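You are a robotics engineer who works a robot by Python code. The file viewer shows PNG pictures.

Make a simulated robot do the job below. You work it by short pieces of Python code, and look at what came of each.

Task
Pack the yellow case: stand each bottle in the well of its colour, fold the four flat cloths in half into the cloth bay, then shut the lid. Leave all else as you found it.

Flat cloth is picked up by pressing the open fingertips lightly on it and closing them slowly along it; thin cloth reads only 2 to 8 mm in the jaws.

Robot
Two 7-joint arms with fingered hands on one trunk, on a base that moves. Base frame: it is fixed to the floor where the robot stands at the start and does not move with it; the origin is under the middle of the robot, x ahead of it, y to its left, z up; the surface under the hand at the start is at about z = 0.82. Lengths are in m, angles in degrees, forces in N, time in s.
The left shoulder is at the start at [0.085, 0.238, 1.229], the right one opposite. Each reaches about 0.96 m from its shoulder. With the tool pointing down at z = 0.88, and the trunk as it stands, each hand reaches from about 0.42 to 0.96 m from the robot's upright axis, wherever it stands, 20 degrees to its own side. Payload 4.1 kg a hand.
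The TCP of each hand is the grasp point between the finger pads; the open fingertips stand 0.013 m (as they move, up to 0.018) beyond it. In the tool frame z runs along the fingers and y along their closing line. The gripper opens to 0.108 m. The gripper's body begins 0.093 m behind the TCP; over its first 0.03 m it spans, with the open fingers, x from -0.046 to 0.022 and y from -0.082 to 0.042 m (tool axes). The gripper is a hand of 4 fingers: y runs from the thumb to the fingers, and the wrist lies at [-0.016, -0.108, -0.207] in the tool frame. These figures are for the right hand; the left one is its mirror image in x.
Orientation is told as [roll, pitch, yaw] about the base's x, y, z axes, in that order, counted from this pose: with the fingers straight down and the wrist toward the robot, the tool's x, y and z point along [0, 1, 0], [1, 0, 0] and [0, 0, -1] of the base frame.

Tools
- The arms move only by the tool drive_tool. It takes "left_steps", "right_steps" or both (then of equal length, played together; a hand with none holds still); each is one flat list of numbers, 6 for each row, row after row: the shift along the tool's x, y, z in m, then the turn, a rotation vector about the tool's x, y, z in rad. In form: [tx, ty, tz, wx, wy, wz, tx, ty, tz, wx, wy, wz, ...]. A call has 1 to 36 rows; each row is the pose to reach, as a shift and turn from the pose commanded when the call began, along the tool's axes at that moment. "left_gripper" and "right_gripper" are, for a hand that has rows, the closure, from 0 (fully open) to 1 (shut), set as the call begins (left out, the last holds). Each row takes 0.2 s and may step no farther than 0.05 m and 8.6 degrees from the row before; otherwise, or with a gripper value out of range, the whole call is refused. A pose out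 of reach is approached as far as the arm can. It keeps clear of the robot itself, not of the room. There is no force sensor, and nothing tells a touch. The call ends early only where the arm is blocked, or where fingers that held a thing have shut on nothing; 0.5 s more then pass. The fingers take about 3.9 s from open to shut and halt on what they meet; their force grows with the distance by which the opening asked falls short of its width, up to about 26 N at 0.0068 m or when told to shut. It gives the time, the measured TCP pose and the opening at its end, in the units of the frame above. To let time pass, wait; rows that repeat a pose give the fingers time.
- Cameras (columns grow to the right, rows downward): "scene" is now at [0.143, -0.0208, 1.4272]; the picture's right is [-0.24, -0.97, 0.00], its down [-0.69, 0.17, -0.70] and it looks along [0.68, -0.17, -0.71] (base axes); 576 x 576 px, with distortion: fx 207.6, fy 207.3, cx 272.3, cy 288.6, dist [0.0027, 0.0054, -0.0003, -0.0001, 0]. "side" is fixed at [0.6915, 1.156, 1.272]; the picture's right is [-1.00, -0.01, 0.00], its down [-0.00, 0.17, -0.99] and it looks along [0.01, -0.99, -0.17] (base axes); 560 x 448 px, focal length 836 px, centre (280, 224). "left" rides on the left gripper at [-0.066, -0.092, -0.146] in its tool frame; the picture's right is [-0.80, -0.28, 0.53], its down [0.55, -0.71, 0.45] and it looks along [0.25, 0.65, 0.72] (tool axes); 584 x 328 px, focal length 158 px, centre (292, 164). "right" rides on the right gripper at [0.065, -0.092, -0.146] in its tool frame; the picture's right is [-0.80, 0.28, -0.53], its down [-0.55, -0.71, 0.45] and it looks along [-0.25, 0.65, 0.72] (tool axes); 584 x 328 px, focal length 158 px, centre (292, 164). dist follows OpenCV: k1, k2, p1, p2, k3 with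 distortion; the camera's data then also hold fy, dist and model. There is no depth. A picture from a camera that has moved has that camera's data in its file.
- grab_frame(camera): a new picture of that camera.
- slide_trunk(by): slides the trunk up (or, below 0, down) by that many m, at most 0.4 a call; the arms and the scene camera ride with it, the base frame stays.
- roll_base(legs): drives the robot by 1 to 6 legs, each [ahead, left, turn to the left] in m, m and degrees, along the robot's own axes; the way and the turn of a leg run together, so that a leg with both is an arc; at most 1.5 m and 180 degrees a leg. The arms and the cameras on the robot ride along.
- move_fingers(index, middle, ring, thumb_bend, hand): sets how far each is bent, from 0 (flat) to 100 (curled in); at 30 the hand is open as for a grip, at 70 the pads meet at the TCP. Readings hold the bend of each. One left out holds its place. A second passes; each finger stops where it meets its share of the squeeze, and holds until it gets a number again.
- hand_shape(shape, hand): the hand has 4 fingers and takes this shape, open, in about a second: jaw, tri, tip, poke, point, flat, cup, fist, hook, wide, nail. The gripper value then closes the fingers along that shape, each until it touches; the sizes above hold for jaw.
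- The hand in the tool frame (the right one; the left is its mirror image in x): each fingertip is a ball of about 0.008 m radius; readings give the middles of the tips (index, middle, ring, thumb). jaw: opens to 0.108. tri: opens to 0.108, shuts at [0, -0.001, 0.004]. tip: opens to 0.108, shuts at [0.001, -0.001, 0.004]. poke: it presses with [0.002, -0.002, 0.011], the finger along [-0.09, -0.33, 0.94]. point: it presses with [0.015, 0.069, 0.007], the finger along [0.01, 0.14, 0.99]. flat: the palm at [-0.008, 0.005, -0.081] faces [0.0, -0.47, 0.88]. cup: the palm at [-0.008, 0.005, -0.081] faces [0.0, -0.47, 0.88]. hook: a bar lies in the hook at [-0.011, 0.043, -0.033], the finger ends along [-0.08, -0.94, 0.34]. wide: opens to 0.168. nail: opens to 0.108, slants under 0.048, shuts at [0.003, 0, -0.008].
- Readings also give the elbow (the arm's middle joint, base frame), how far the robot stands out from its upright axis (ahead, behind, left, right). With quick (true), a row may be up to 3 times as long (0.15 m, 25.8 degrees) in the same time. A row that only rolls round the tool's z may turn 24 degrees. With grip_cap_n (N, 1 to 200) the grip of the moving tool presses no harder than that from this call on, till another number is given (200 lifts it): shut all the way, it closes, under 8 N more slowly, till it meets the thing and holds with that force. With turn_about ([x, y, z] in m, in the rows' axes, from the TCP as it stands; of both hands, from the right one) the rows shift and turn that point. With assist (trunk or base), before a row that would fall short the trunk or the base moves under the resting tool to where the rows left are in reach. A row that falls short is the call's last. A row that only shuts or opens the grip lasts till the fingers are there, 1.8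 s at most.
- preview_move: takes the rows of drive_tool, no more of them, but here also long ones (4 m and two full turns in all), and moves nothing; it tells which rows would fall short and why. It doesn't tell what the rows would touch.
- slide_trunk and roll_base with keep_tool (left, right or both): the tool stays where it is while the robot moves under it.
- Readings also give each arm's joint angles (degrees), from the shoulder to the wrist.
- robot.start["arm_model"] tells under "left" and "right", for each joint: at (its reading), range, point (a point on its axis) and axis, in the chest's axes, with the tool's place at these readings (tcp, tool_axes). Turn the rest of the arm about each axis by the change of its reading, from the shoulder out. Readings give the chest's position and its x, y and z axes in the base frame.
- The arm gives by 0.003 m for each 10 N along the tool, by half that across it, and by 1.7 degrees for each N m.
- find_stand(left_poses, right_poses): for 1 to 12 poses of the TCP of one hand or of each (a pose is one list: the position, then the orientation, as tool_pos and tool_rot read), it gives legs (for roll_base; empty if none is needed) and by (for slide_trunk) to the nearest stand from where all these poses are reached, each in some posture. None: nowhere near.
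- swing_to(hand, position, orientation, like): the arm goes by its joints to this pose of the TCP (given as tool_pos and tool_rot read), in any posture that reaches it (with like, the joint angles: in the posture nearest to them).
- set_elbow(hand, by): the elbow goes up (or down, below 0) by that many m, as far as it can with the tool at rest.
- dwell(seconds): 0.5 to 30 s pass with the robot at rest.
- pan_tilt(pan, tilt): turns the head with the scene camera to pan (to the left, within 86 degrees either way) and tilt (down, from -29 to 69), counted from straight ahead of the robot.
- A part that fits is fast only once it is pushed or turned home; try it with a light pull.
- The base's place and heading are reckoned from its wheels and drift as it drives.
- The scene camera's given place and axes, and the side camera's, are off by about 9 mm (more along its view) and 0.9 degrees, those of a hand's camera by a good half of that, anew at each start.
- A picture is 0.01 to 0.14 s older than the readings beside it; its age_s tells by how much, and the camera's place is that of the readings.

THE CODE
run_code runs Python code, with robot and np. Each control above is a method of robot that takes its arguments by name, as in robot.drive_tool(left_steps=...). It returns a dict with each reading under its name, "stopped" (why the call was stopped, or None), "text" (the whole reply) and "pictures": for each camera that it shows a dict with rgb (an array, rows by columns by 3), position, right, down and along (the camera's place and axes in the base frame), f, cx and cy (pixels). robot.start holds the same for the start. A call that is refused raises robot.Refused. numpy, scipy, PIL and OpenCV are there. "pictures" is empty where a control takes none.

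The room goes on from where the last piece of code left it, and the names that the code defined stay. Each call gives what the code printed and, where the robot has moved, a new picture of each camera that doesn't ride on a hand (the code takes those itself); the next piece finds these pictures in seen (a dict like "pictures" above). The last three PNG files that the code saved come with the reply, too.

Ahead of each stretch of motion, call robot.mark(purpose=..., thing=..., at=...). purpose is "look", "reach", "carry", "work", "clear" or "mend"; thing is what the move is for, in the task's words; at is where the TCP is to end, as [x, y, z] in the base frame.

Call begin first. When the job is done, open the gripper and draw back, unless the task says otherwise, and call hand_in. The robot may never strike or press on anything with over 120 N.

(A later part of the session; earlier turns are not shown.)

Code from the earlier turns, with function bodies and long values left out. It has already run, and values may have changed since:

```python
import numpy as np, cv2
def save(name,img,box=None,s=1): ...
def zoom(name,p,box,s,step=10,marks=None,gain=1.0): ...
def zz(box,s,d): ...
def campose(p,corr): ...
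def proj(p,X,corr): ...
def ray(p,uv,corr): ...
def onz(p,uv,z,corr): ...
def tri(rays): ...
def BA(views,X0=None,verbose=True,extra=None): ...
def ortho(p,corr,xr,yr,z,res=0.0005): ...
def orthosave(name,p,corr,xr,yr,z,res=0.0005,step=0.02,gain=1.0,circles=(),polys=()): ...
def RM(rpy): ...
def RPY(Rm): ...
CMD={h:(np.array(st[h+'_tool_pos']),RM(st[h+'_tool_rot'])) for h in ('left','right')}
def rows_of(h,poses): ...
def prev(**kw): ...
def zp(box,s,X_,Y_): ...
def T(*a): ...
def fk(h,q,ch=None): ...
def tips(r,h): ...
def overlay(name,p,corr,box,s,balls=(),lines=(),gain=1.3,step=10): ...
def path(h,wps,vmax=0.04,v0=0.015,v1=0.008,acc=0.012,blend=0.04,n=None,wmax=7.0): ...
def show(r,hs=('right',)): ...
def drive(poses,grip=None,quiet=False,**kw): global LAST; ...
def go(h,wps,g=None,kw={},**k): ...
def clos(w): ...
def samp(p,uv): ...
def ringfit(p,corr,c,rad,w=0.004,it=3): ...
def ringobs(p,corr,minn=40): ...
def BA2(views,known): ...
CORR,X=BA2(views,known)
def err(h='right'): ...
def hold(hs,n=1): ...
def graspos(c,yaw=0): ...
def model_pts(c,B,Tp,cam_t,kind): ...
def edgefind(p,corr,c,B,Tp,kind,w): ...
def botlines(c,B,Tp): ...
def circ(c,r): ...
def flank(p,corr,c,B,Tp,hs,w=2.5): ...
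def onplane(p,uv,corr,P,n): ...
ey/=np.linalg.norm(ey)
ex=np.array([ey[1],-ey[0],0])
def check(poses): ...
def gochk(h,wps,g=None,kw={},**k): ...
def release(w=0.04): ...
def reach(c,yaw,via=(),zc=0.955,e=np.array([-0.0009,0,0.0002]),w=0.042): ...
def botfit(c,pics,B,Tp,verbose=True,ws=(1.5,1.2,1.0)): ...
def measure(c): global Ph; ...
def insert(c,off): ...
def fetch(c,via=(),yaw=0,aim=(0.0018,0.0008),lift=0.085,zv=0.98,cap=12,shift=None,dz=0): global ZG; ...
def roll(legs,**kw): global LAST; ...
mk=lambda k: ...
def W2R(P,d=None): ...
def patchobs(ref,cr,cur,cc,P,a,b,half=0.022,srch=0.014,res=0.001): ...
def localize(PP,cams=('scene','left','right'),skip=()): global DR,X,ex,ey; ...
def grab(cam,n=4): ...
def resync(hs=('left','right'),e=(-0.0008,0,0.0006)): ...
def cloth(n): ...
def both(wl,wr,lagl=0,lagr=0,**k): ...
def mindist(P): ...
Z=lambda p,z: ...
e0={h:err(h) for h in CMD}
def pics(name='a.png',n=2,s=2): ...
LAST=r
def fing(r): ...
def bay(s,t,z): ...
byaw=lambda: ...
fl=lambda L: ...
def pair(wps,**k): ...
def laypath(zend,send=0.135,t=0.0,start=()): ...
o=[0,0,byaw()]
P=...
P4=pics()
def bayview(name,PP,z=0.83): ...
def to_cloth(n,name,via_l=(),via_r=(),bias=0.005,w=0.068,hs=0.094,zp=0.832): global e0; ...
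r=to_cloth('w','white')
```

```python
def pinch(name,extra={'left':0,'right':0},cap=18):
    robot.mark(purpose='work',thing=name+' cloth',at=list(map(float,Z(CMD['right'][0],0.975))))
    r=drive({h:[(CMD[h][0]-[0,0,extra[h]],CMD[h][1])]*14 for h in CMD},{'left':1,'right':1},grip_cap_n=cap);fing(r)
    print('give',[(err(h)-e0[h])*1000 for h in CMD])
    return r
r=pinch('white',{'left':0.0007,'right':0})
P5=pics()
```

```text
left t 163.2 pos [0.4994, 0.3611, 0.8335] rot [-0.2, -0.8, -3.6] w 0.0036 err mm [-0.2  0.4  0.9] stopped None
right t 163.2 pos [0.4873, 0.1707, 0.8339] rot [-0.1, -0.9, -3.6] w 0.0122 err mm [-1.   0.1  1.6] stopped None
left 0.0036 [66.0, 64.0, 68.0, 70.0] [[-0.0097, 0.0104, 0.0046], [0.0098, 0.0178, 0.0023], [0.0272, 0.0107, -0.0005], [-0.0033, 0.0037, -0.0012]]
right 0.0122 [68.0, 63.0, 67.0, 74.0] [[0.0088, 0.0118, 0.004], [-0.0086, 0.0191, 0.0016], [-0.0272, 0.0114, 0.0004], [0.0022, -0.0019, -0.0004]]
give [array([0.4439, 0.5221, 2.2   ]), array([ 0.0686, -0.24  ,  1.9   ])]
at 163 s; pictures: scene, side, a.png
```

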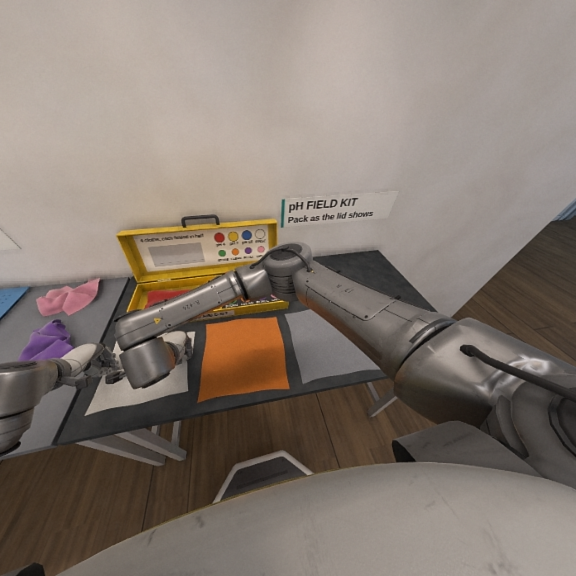

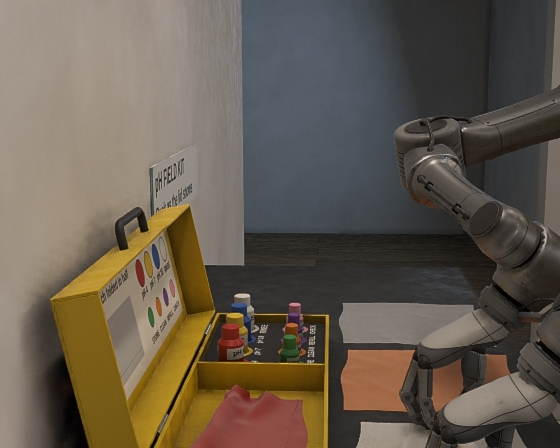

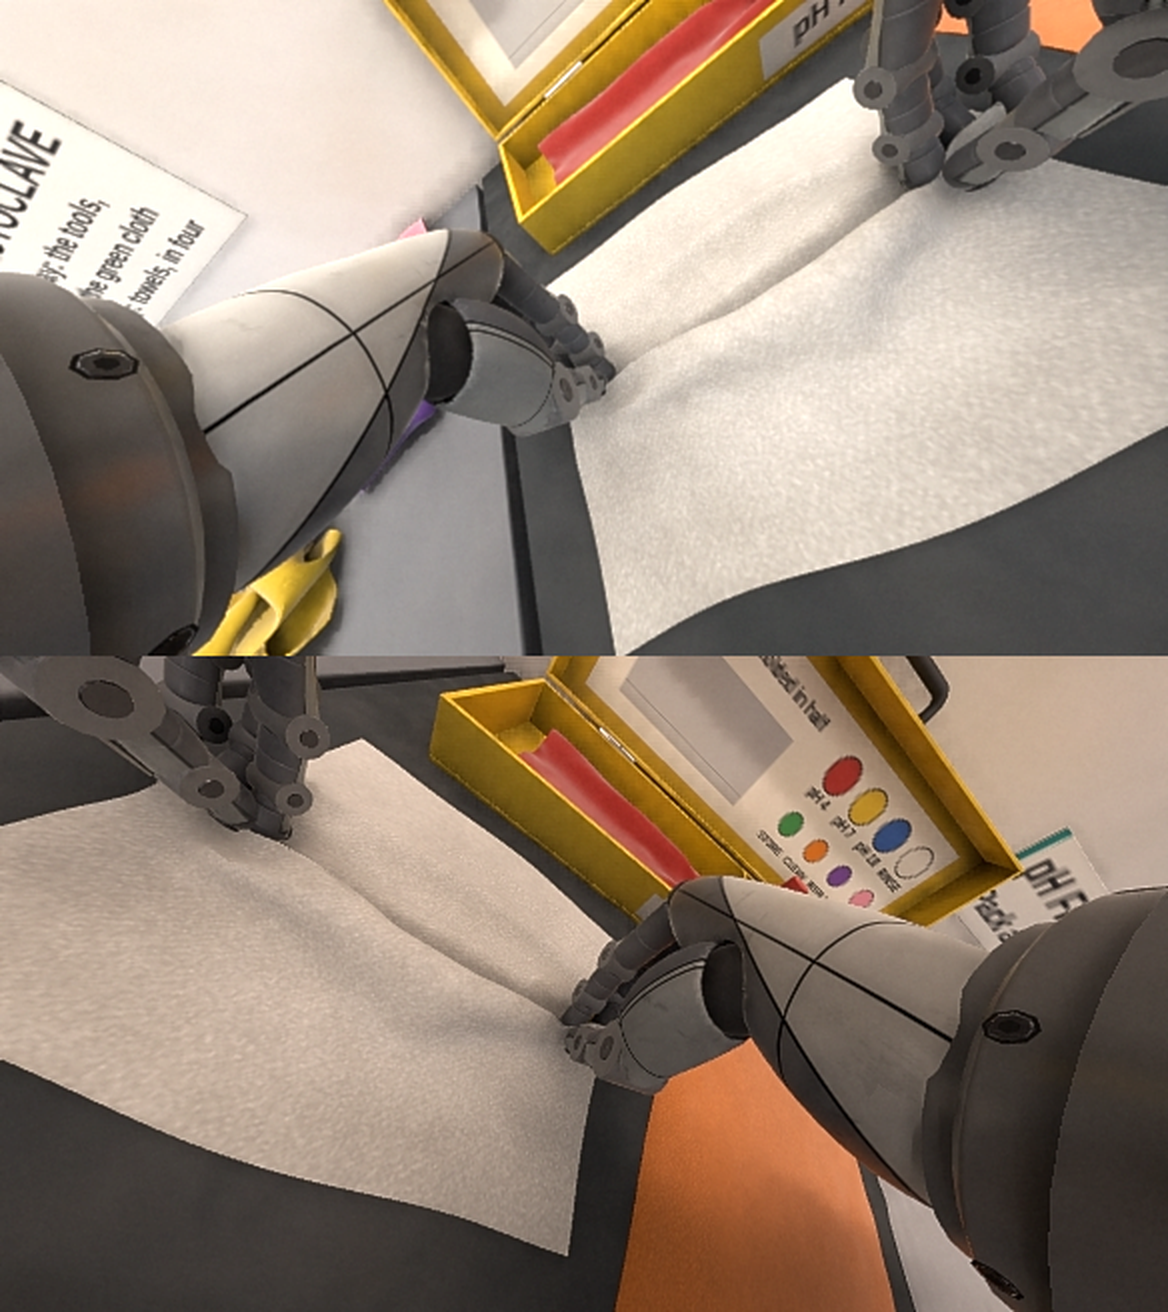

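```python
P5={k:grab(k,6) for k in ['scene','side','left','right']}
def clothview(name,PP,n,z=0.825,gain=1.0):
    c,u,v,yaw=cloth(n);s_=np.arange(0.15,-0.15,-0.0005);G=Z(c,z)+s_[:,None,None]*u+s_[None,:,None]*v;out=[]
    for k in ('left','right'):
        uv=proj(PP[k],G.reshape(-1,3),CORR[k]).reshape(len(s_),len(s_),2).astype(np.float32)
        im=np.clip(cv2.remap(PP[k]['rgb'],uv[...,0],uv[...,1],cv2.INTER_CUBIC)*float(gain),0,255).astype(np.uint8)
        for q in np.arange(-0.14,0.15,0.02): cv2.putText(im,'-%.2f'%q,(0,int((0.15-q)/0.0005)+4),0,0.4,(0,255,255))
        for kk in ('FL','FR','NL','NR'):
            d=X['t_'+n+kk]-c;cv2.circle(im,(int((0.15-d@v)/0.0005),int((0.15-d@u)/0.0005)),4,(0,255,0))
        out.append(im)
    save(name,np.hstack(out))
clothview('c.png',P5,'w')
overlay('a.png',P5['left'],CORR['left'],(400,30,560,150),7,[(q,0.008) for q in tips(LAST,'right')],gain=1.2)
overlay('b.png',P5['right'],CORR['right'],(30,10,190,130),7,[(q,0.008) for q in tips(LAST,'left')],gain=1.6)
```

```text
at 163 s; pictures: c.png, a.png, b.png
```

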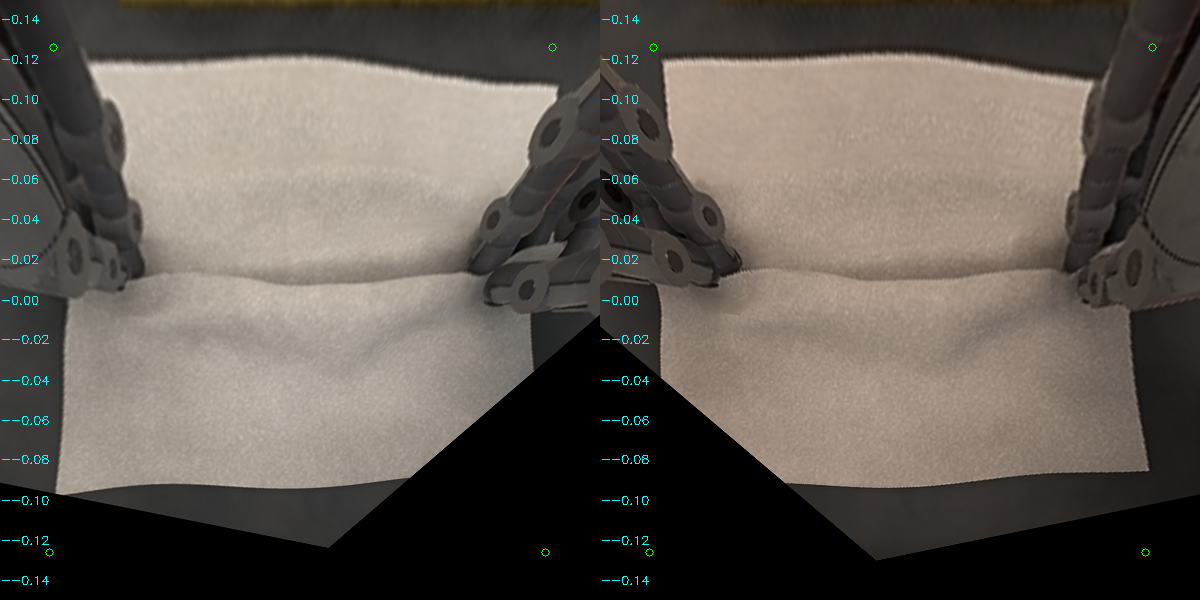

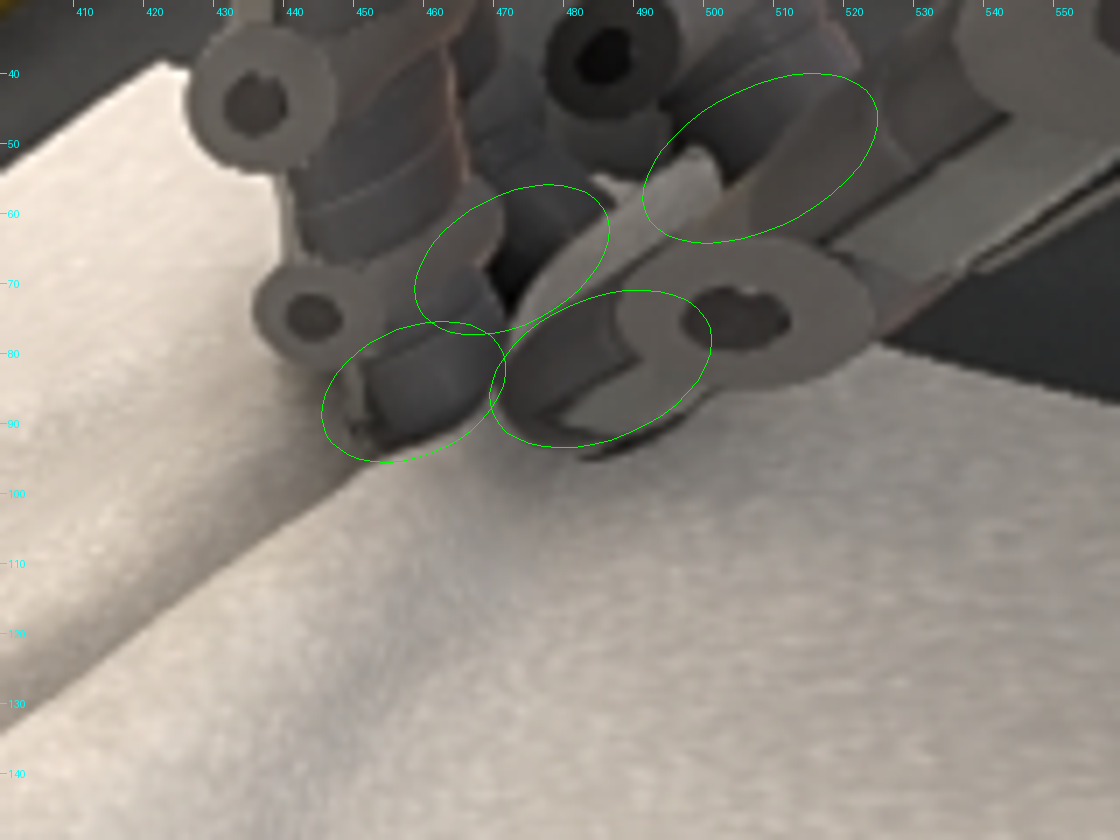

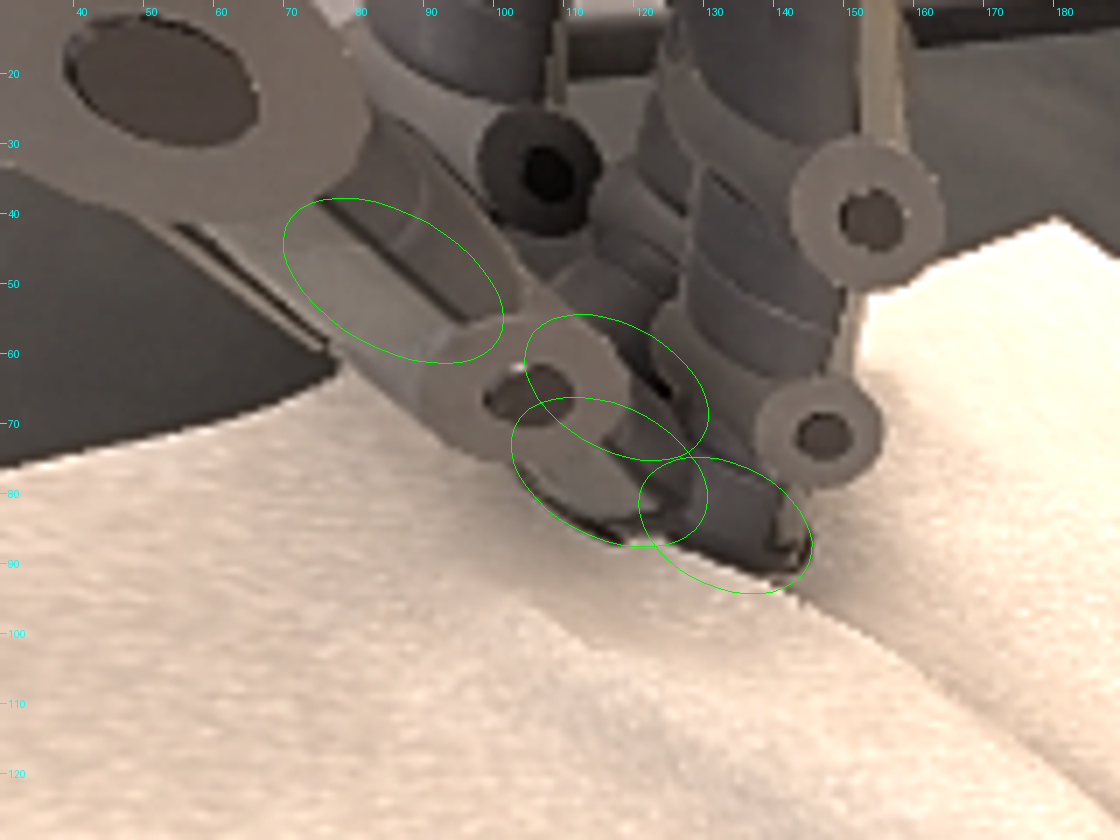

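```python
P=both([(CMD['left'][0]+[0,0,0.03],CMD['left'][1])],[(CMD['right'][0]+[0,0,0.03],CMD['right'][1])],vmax=0.01,v0=0.005,v1=0.005)
r=drive(P);fing(r)
P5=pics();clothview('c.png',P5,'w')
```

```text
left t 164.5 pos [0.4985, 0.3614, 0.8614] rot [-0.1, -0.6, -3.6] w 0.0008 err mm [-1.1  0.7 -1.2] stopped None
right t 164.5 pos [0.4876, 0.1711, 0.8616] rot [-0.1, -0.7, -3.5] w 0.0118 err mm [-0.7  0.5 -0.7] stopped None
left 0.0008 [64.0, 66.0, 70.0, 70.0] [[-0.0108, 0.0101, 0.0061], [0.0104, 0.0164, 0.0012], [0.027, 0.0082, -0.0006], [-0.0022, 0.0045, 0.0012]]
right 0.0118 [68.0, 63.0, 67.0, 74.0] [[0.0088, 0.0118, 0.004], [-0.0094, 0.0181, 0.0016], [-0.0272, 0.0114, 0.0004], [0.0022, -0.0019, -0.0004]]
at 164 s; pictures: scene, side, a.png, c.png
```

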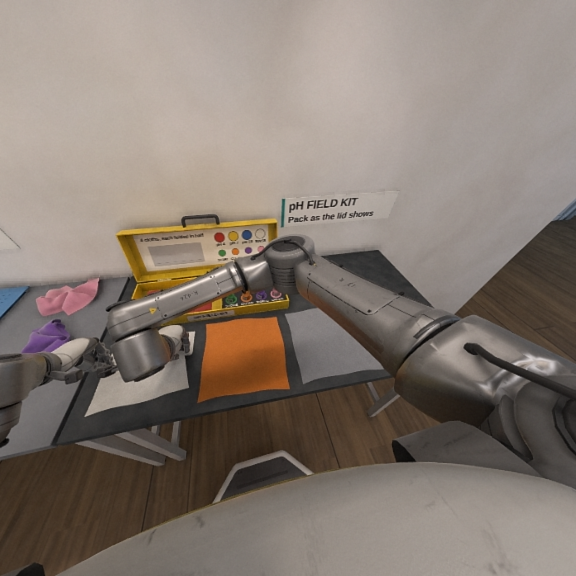

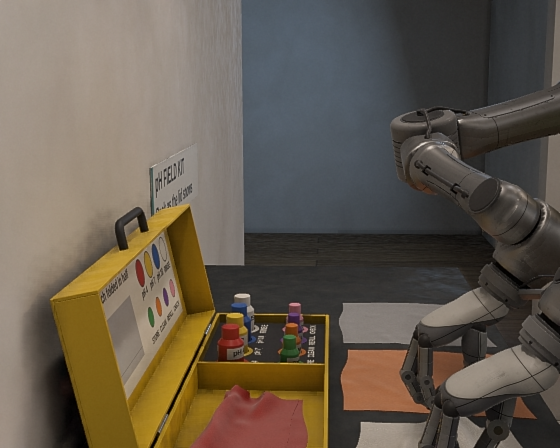

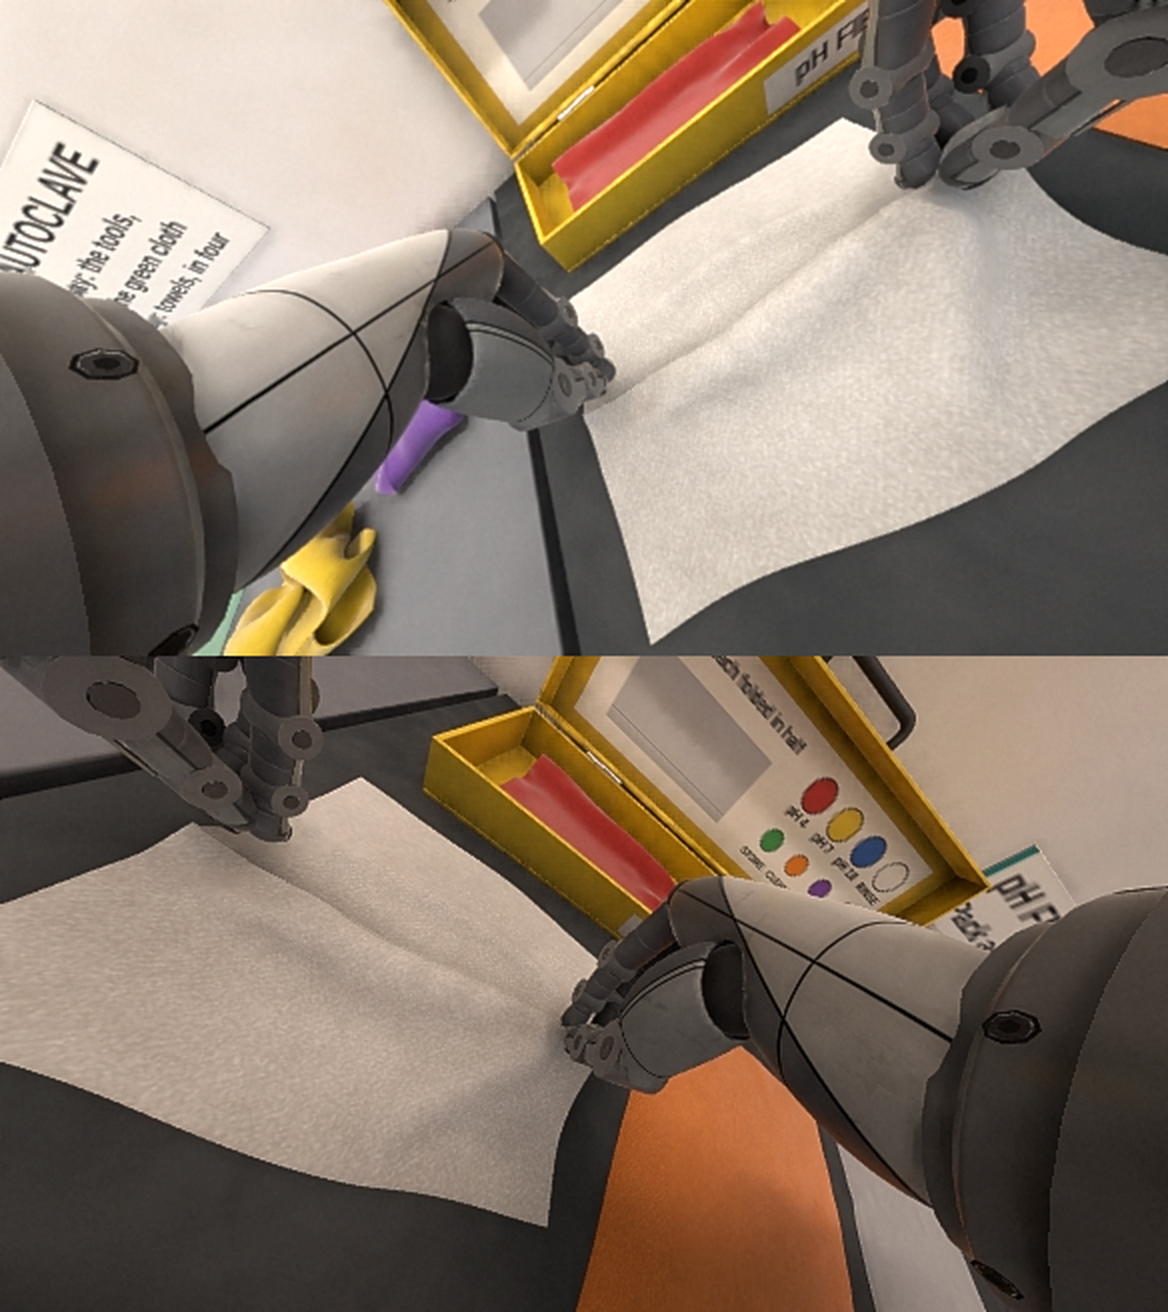

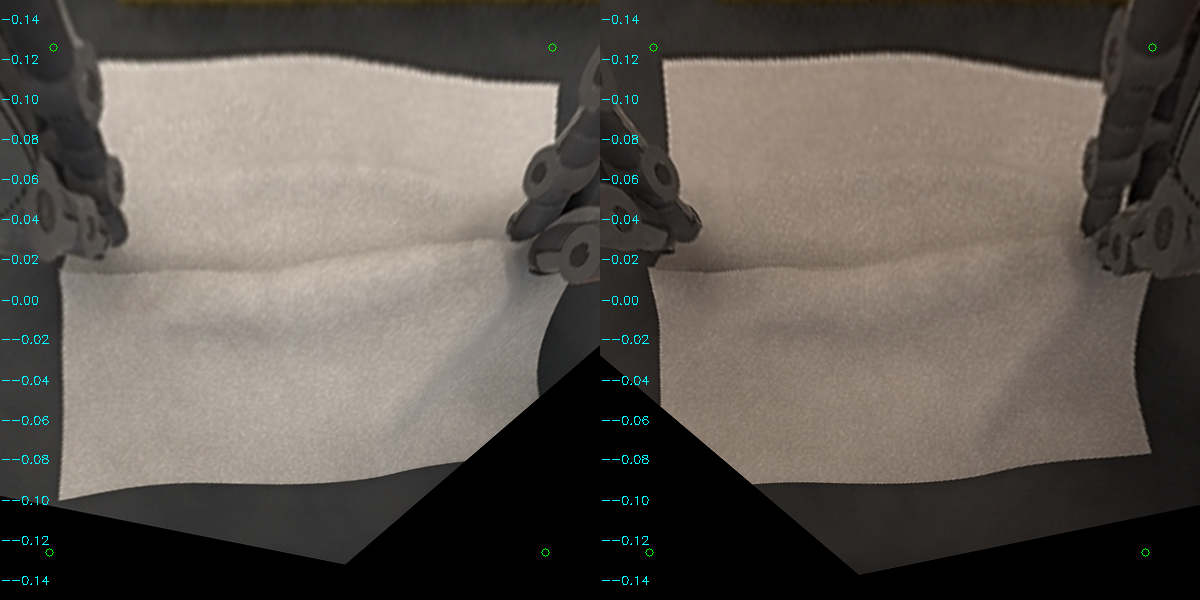

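```python
c,u,v,yaw=cloth('w');o=[0,-0.6,yaw];e0={h:err(h) for h in CMD}
q={'left':c+u*0.017+v*0.092-e0['left'],'right':c+u*0.022-v*0.096-e0['right']}
robot.mark(purpose='mend',thing='white cloth',at=list(map(float,Z(q['right'],0.834))))
wp={h:[(Z(q[h],0.862),o,0.0017),(Z(q[h],0.842),o,0.008),(Z(q[h],0.8325-e0[h][2]),o,0.004)] for h in q}
P=both(wp['left'],wp['right'],v0=0.0015,v1=0.003,blend=0.004);print(len(P['left']))
r=drive(P,{'left':clos(0.07),'right':clos(0.07)});fing(r);print('give',[(err(h)-e0[h])*1000 for h in CMD])
Pq=pics('b.png',s=1.5);clothview('c.png',Pq,'w')
```

```text
15
left t 167.9 pos [0.5112, 0.3568, 0.8328] rot [-0.1, -0.7, -3.6] w 0.0684 err mm [-0.7 -0.3 -0.9] stopped None
right t 167.9 pos [0.5042, 0.1699, 0.834] rot [-0.1, -0.7, -3.5] w 0.071 err mm [-0.7  0.5  0.8] stopped None
left 0.0684 [44.0, 44.0, 44.0, 46.0] [[-0.0098, 0.043, 0.0046], [0.0107, 0.0424, 0.004], [0.0274, 0.0428, -0.0005], [0.0053, -0.0429, 0.0016]]
right 0.071 [44.0, 44.0, 44.0, 43.0] [[0.0091, 0.0422, 0.0035], [-0.0085, 0.0434, 0.0043], [-0.0264, 0.0425, -0.0005], [-0.0052, -0.0427, 0.0033]]
give [array([ 0.3902, -1.0412,  0.3   ]), array([0.001 , 0.0091, 1.5   ])]
at 168 s; pictures: scene, side, b.png, c.png
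```

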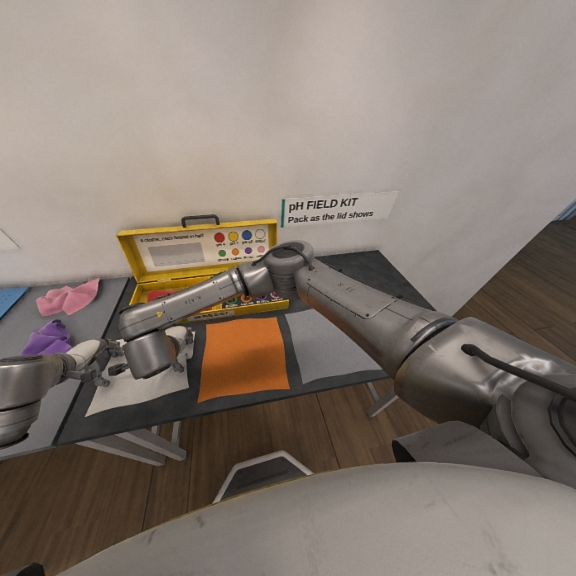

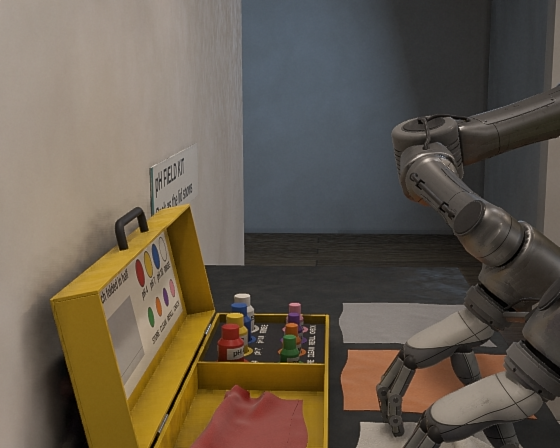

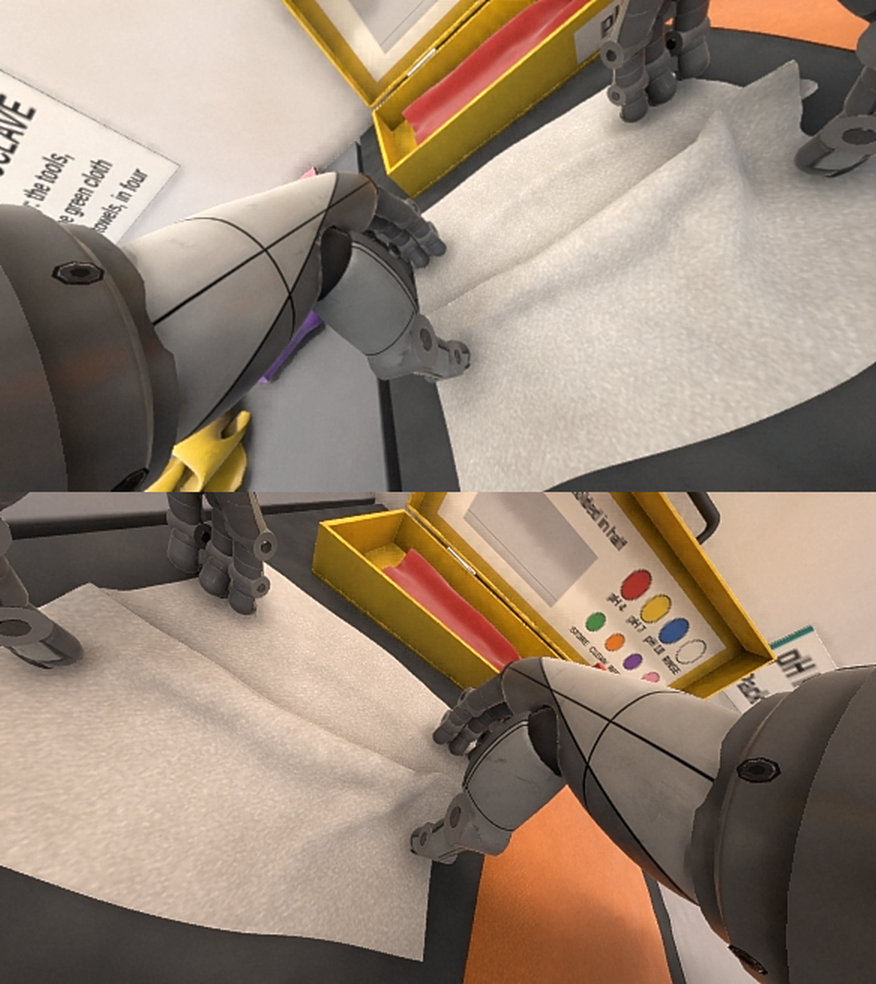

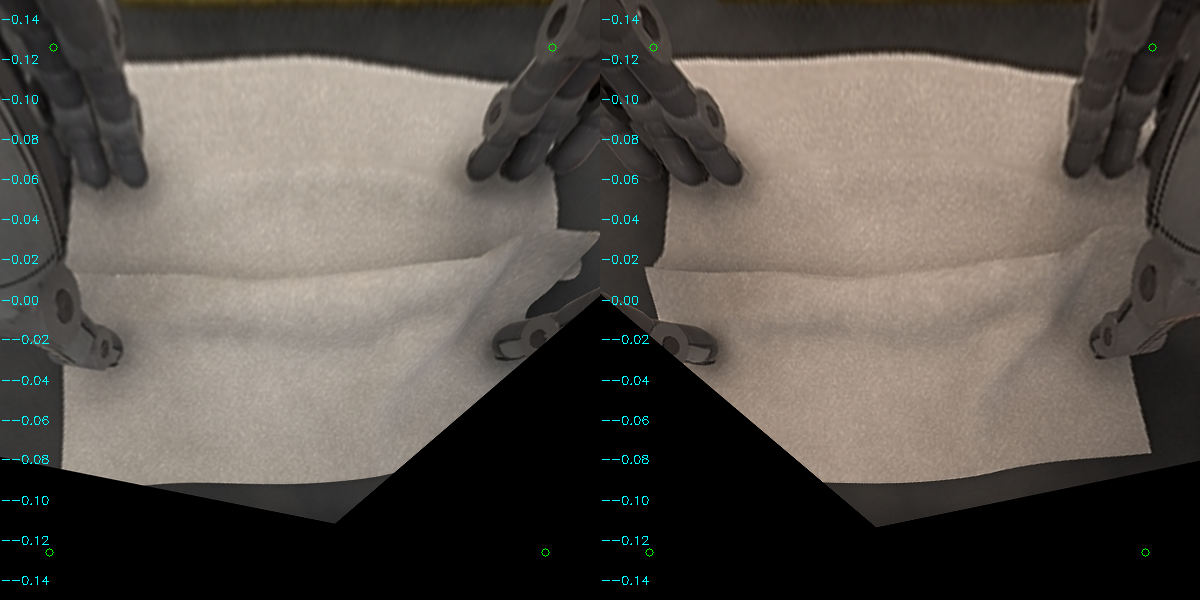

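```python
def pinch(name,extra={'left':0,'right':0},cap=18):
    robot.mark(purpose='work',thing=name+' cloth',at=list(map(float,Z(CMD['right'][0],0.975))))
    r=drive({h:[(CMD[h][0]-[0,0,extra[h]],CMD[h][1])]*3 for h in CMD},{'left':1,'right':1},grip_cap_n=cap);fing(r)
    print('give',[(err(h)-e0[h])*1000 for h in CMD])
    return r
r=pinch('white')
P5=pics();clothview('c.png',P5,'w')
```

```text
left t 172.2 pos [0.5108, 0.357, 0.8336] rot [-0.1, -0.6, -3.6] w 0.0 err mm [-1.1 -0.1 -0.1] stopped None
right t 172.2 pos [0.5038, 0.17, 0.8341] rot [-0.1, -0.7, -3.5] w 0.0002 err mm [-1.1  0.6  0.9] stopped None
left 0.0 [71.0, 71.0, 72.0, 66.0] [[-0.0107, -0.0032, 0.003], [0.0087, 0.0031, 0.0043], [0.0272, 0.0012, -0.0003], [0.0002, -0.0137, 0.0029]]
right 0.0002 [71.0, 71.0, 72.0, 66.0] [[0.0077, 0.0036, 0.0033], [-0.0091, 0.0026, 0.0044], [-0.0275, 0.0, 0.0002], [0.0008, -0.0122, 0.0034]]
give [array([-0.0098, -0.8412,  1.1   ]), array([-0.399 ,  0.1091,  1.6   ])]
at 172 s; pictures: scene, side, a.png, c.png
```

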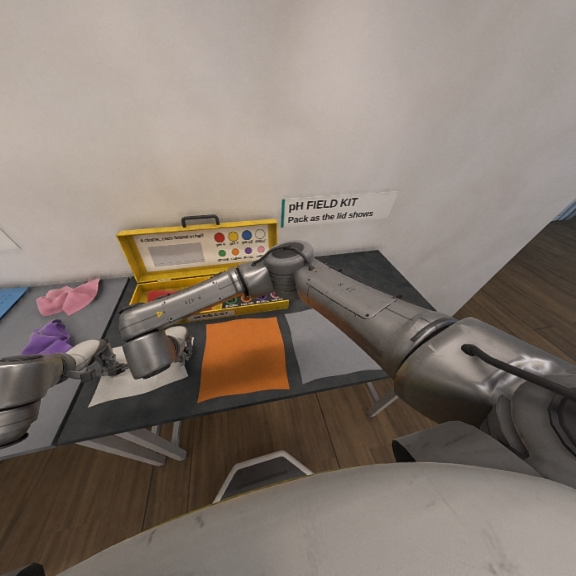

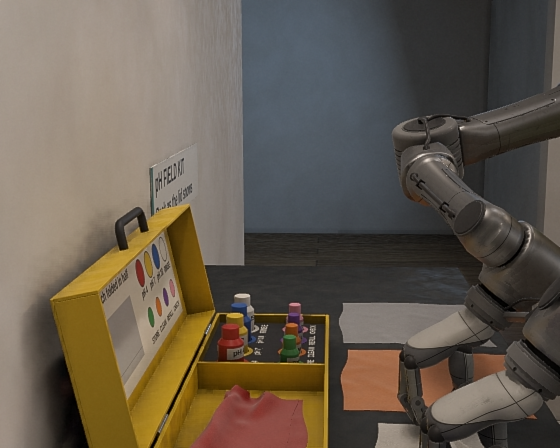

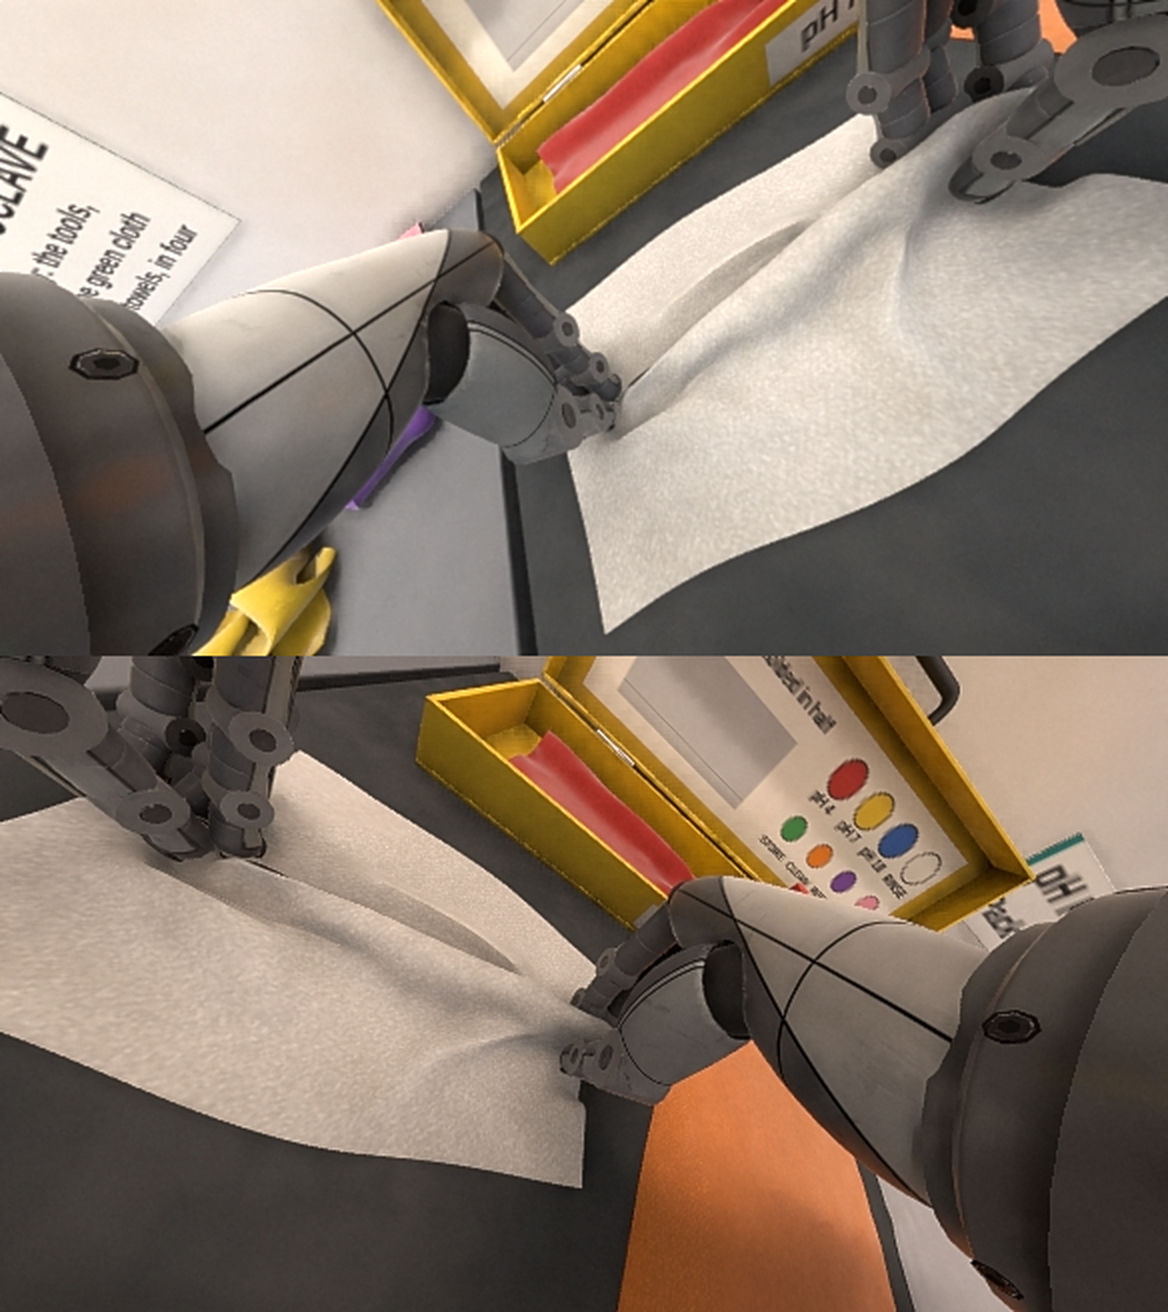

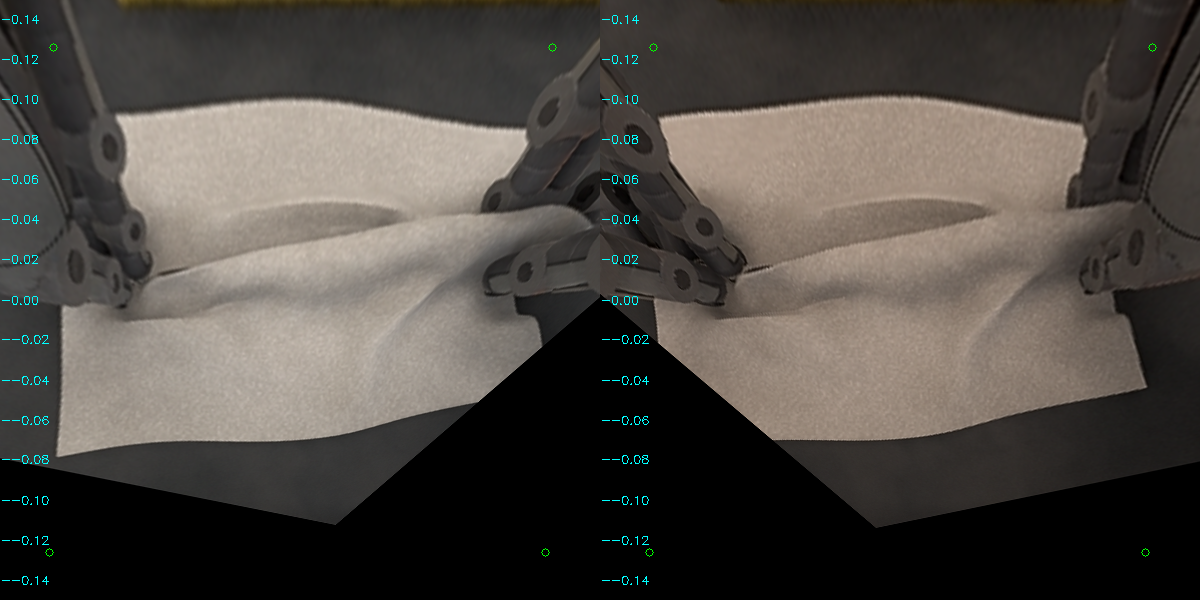

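```python
P5={k:grab(k,8) for k in ['scene','side','left','right']}
def enh(p):
    q=dict(p);g=p['rgb'].astype(np.float32);q['rgb']=np.clip(g+1.2*(g-cv2.GaussianBlur(g,(0,0),6)),0,255).astype(np.uint8);return q
zoom('b.png',enh(P5['right']),(10,10,200,150),7,10,gain=1.4)
zoom('a.png',enh(P5['left']),(240,150,380,260),8,10,gain=1.1)
zoom('c.png',P5['scene'],(70,330,210,430),8,10,gain=1.1)
```

```text
at 172 s; pictures: b.png, a.png, c.png
```

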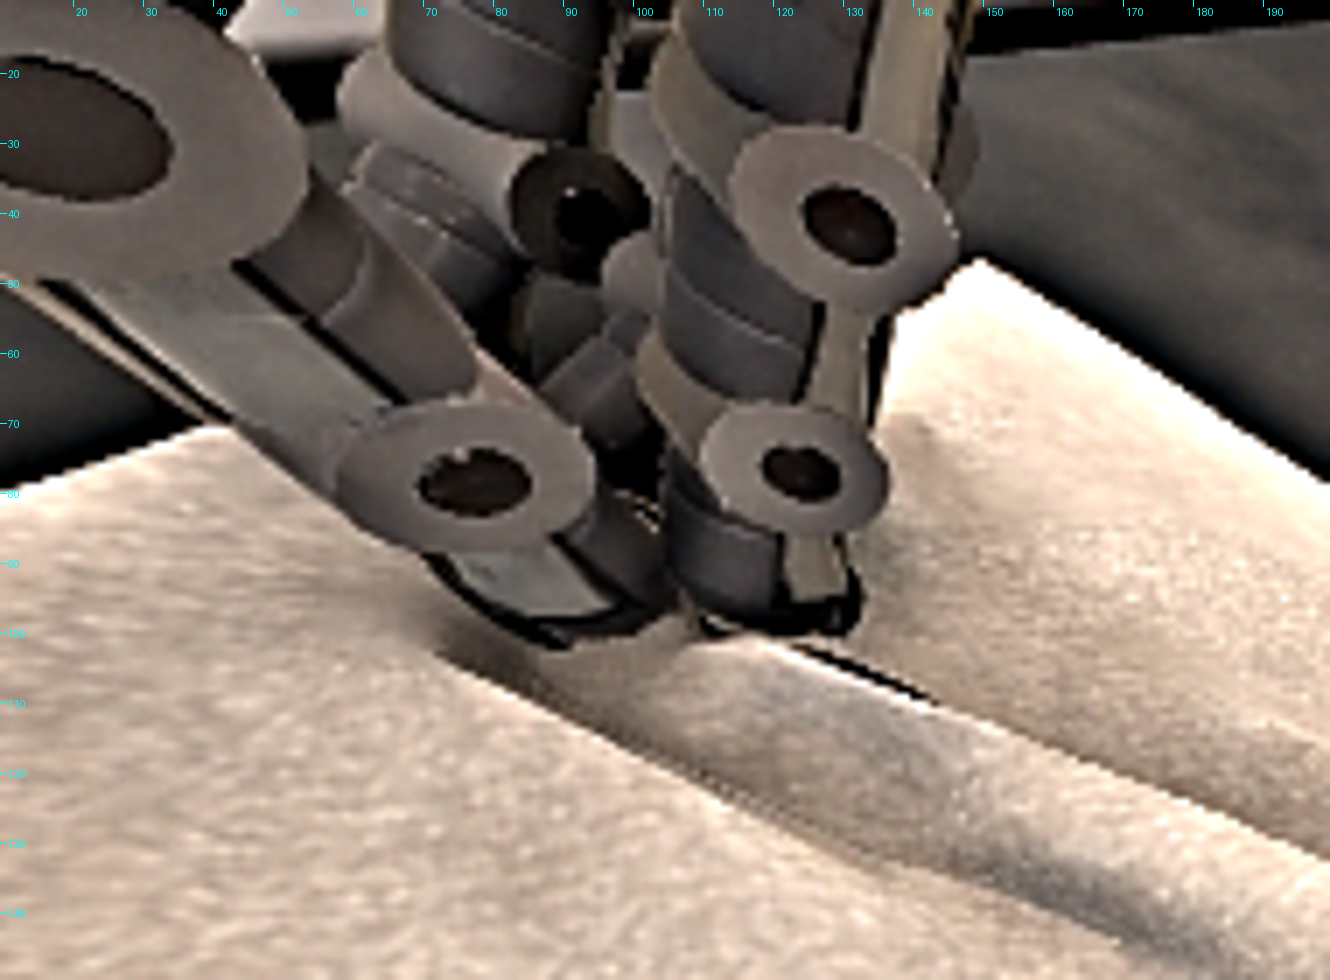

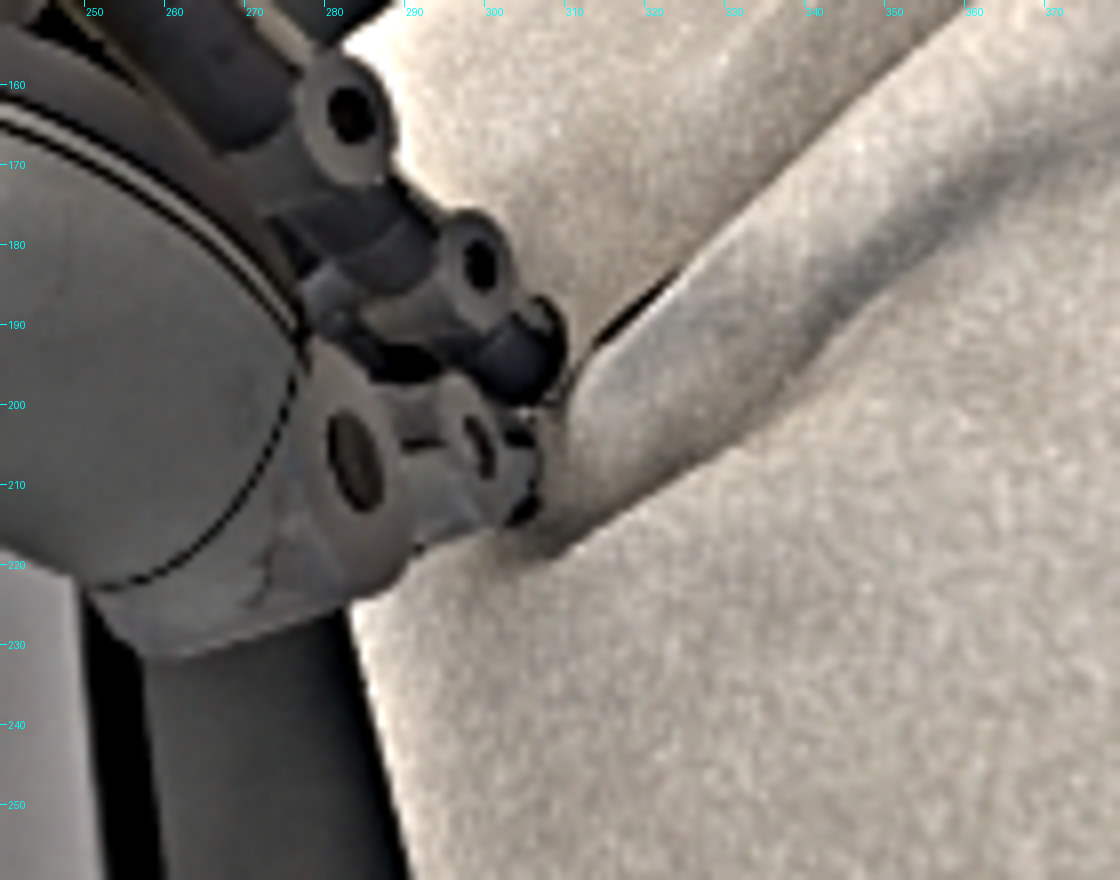

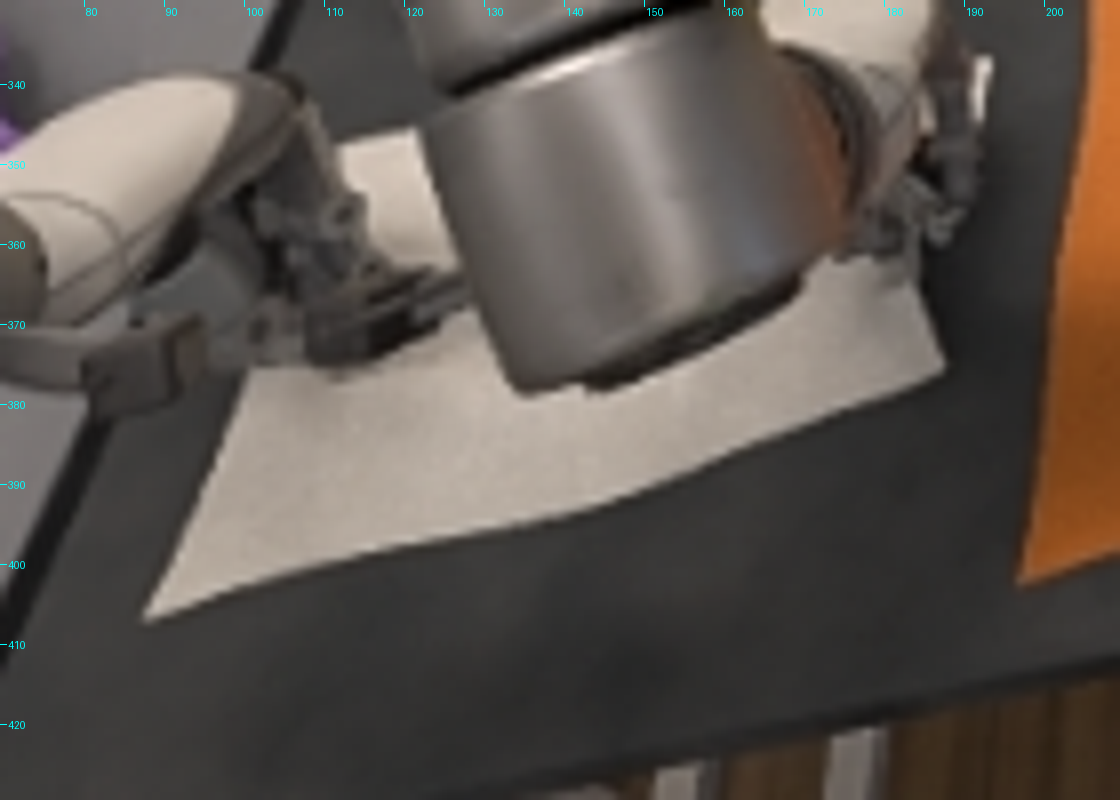

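```python
P=both([(CMD['left'][0]+[0,0,0.027],CMD['left'][1])],[(CMD['right'][0]+[0,0,0.027],CMD['right'][1])],vmax=0.01,v0=0.005,v1=0.005)
r=drive(P);fing(r)
P5=pics(n=5);clothview('c.png',P5,'w')
zoom('b.png',enh(P5['right']),(10,10,230,190),6,10,gain=1.4)
```

```text
left t 173.4 pos [0.5115, 0.3579, 0.859] rot [-0.1, -0.6, -3.6] w 0.0 err mm [-0.4  0.8 -1.7] stopped None
right t 173.4 pos [0.5041, 0.1703, 0.8599] rot [-0.1, -0.8, -3.5] w 0.0 err mm [-0.8  0.9 -0.3] stopped None
left 0.0 [71.0, 71.0, 72.0, 68.0] [[-0.0099, -0.003, 0.0022], [0.0097, 0.0032, 0.0056], [0.0272, 0.0012, -0.0003], [-0.0004, -0.008, 0.0027]]
right 0.0 [71.0, 71.0, 72.0, 67.0] [[0.0089, 0.0033, 0.0024], [-0.0113, 0.0019, 0.0044], [-0.0275, 0.0, 0.0002], [0.001, -0.0114, 0.0039]]
at 173 s; pictures: scene, side, a.png, c.png, b.png
```

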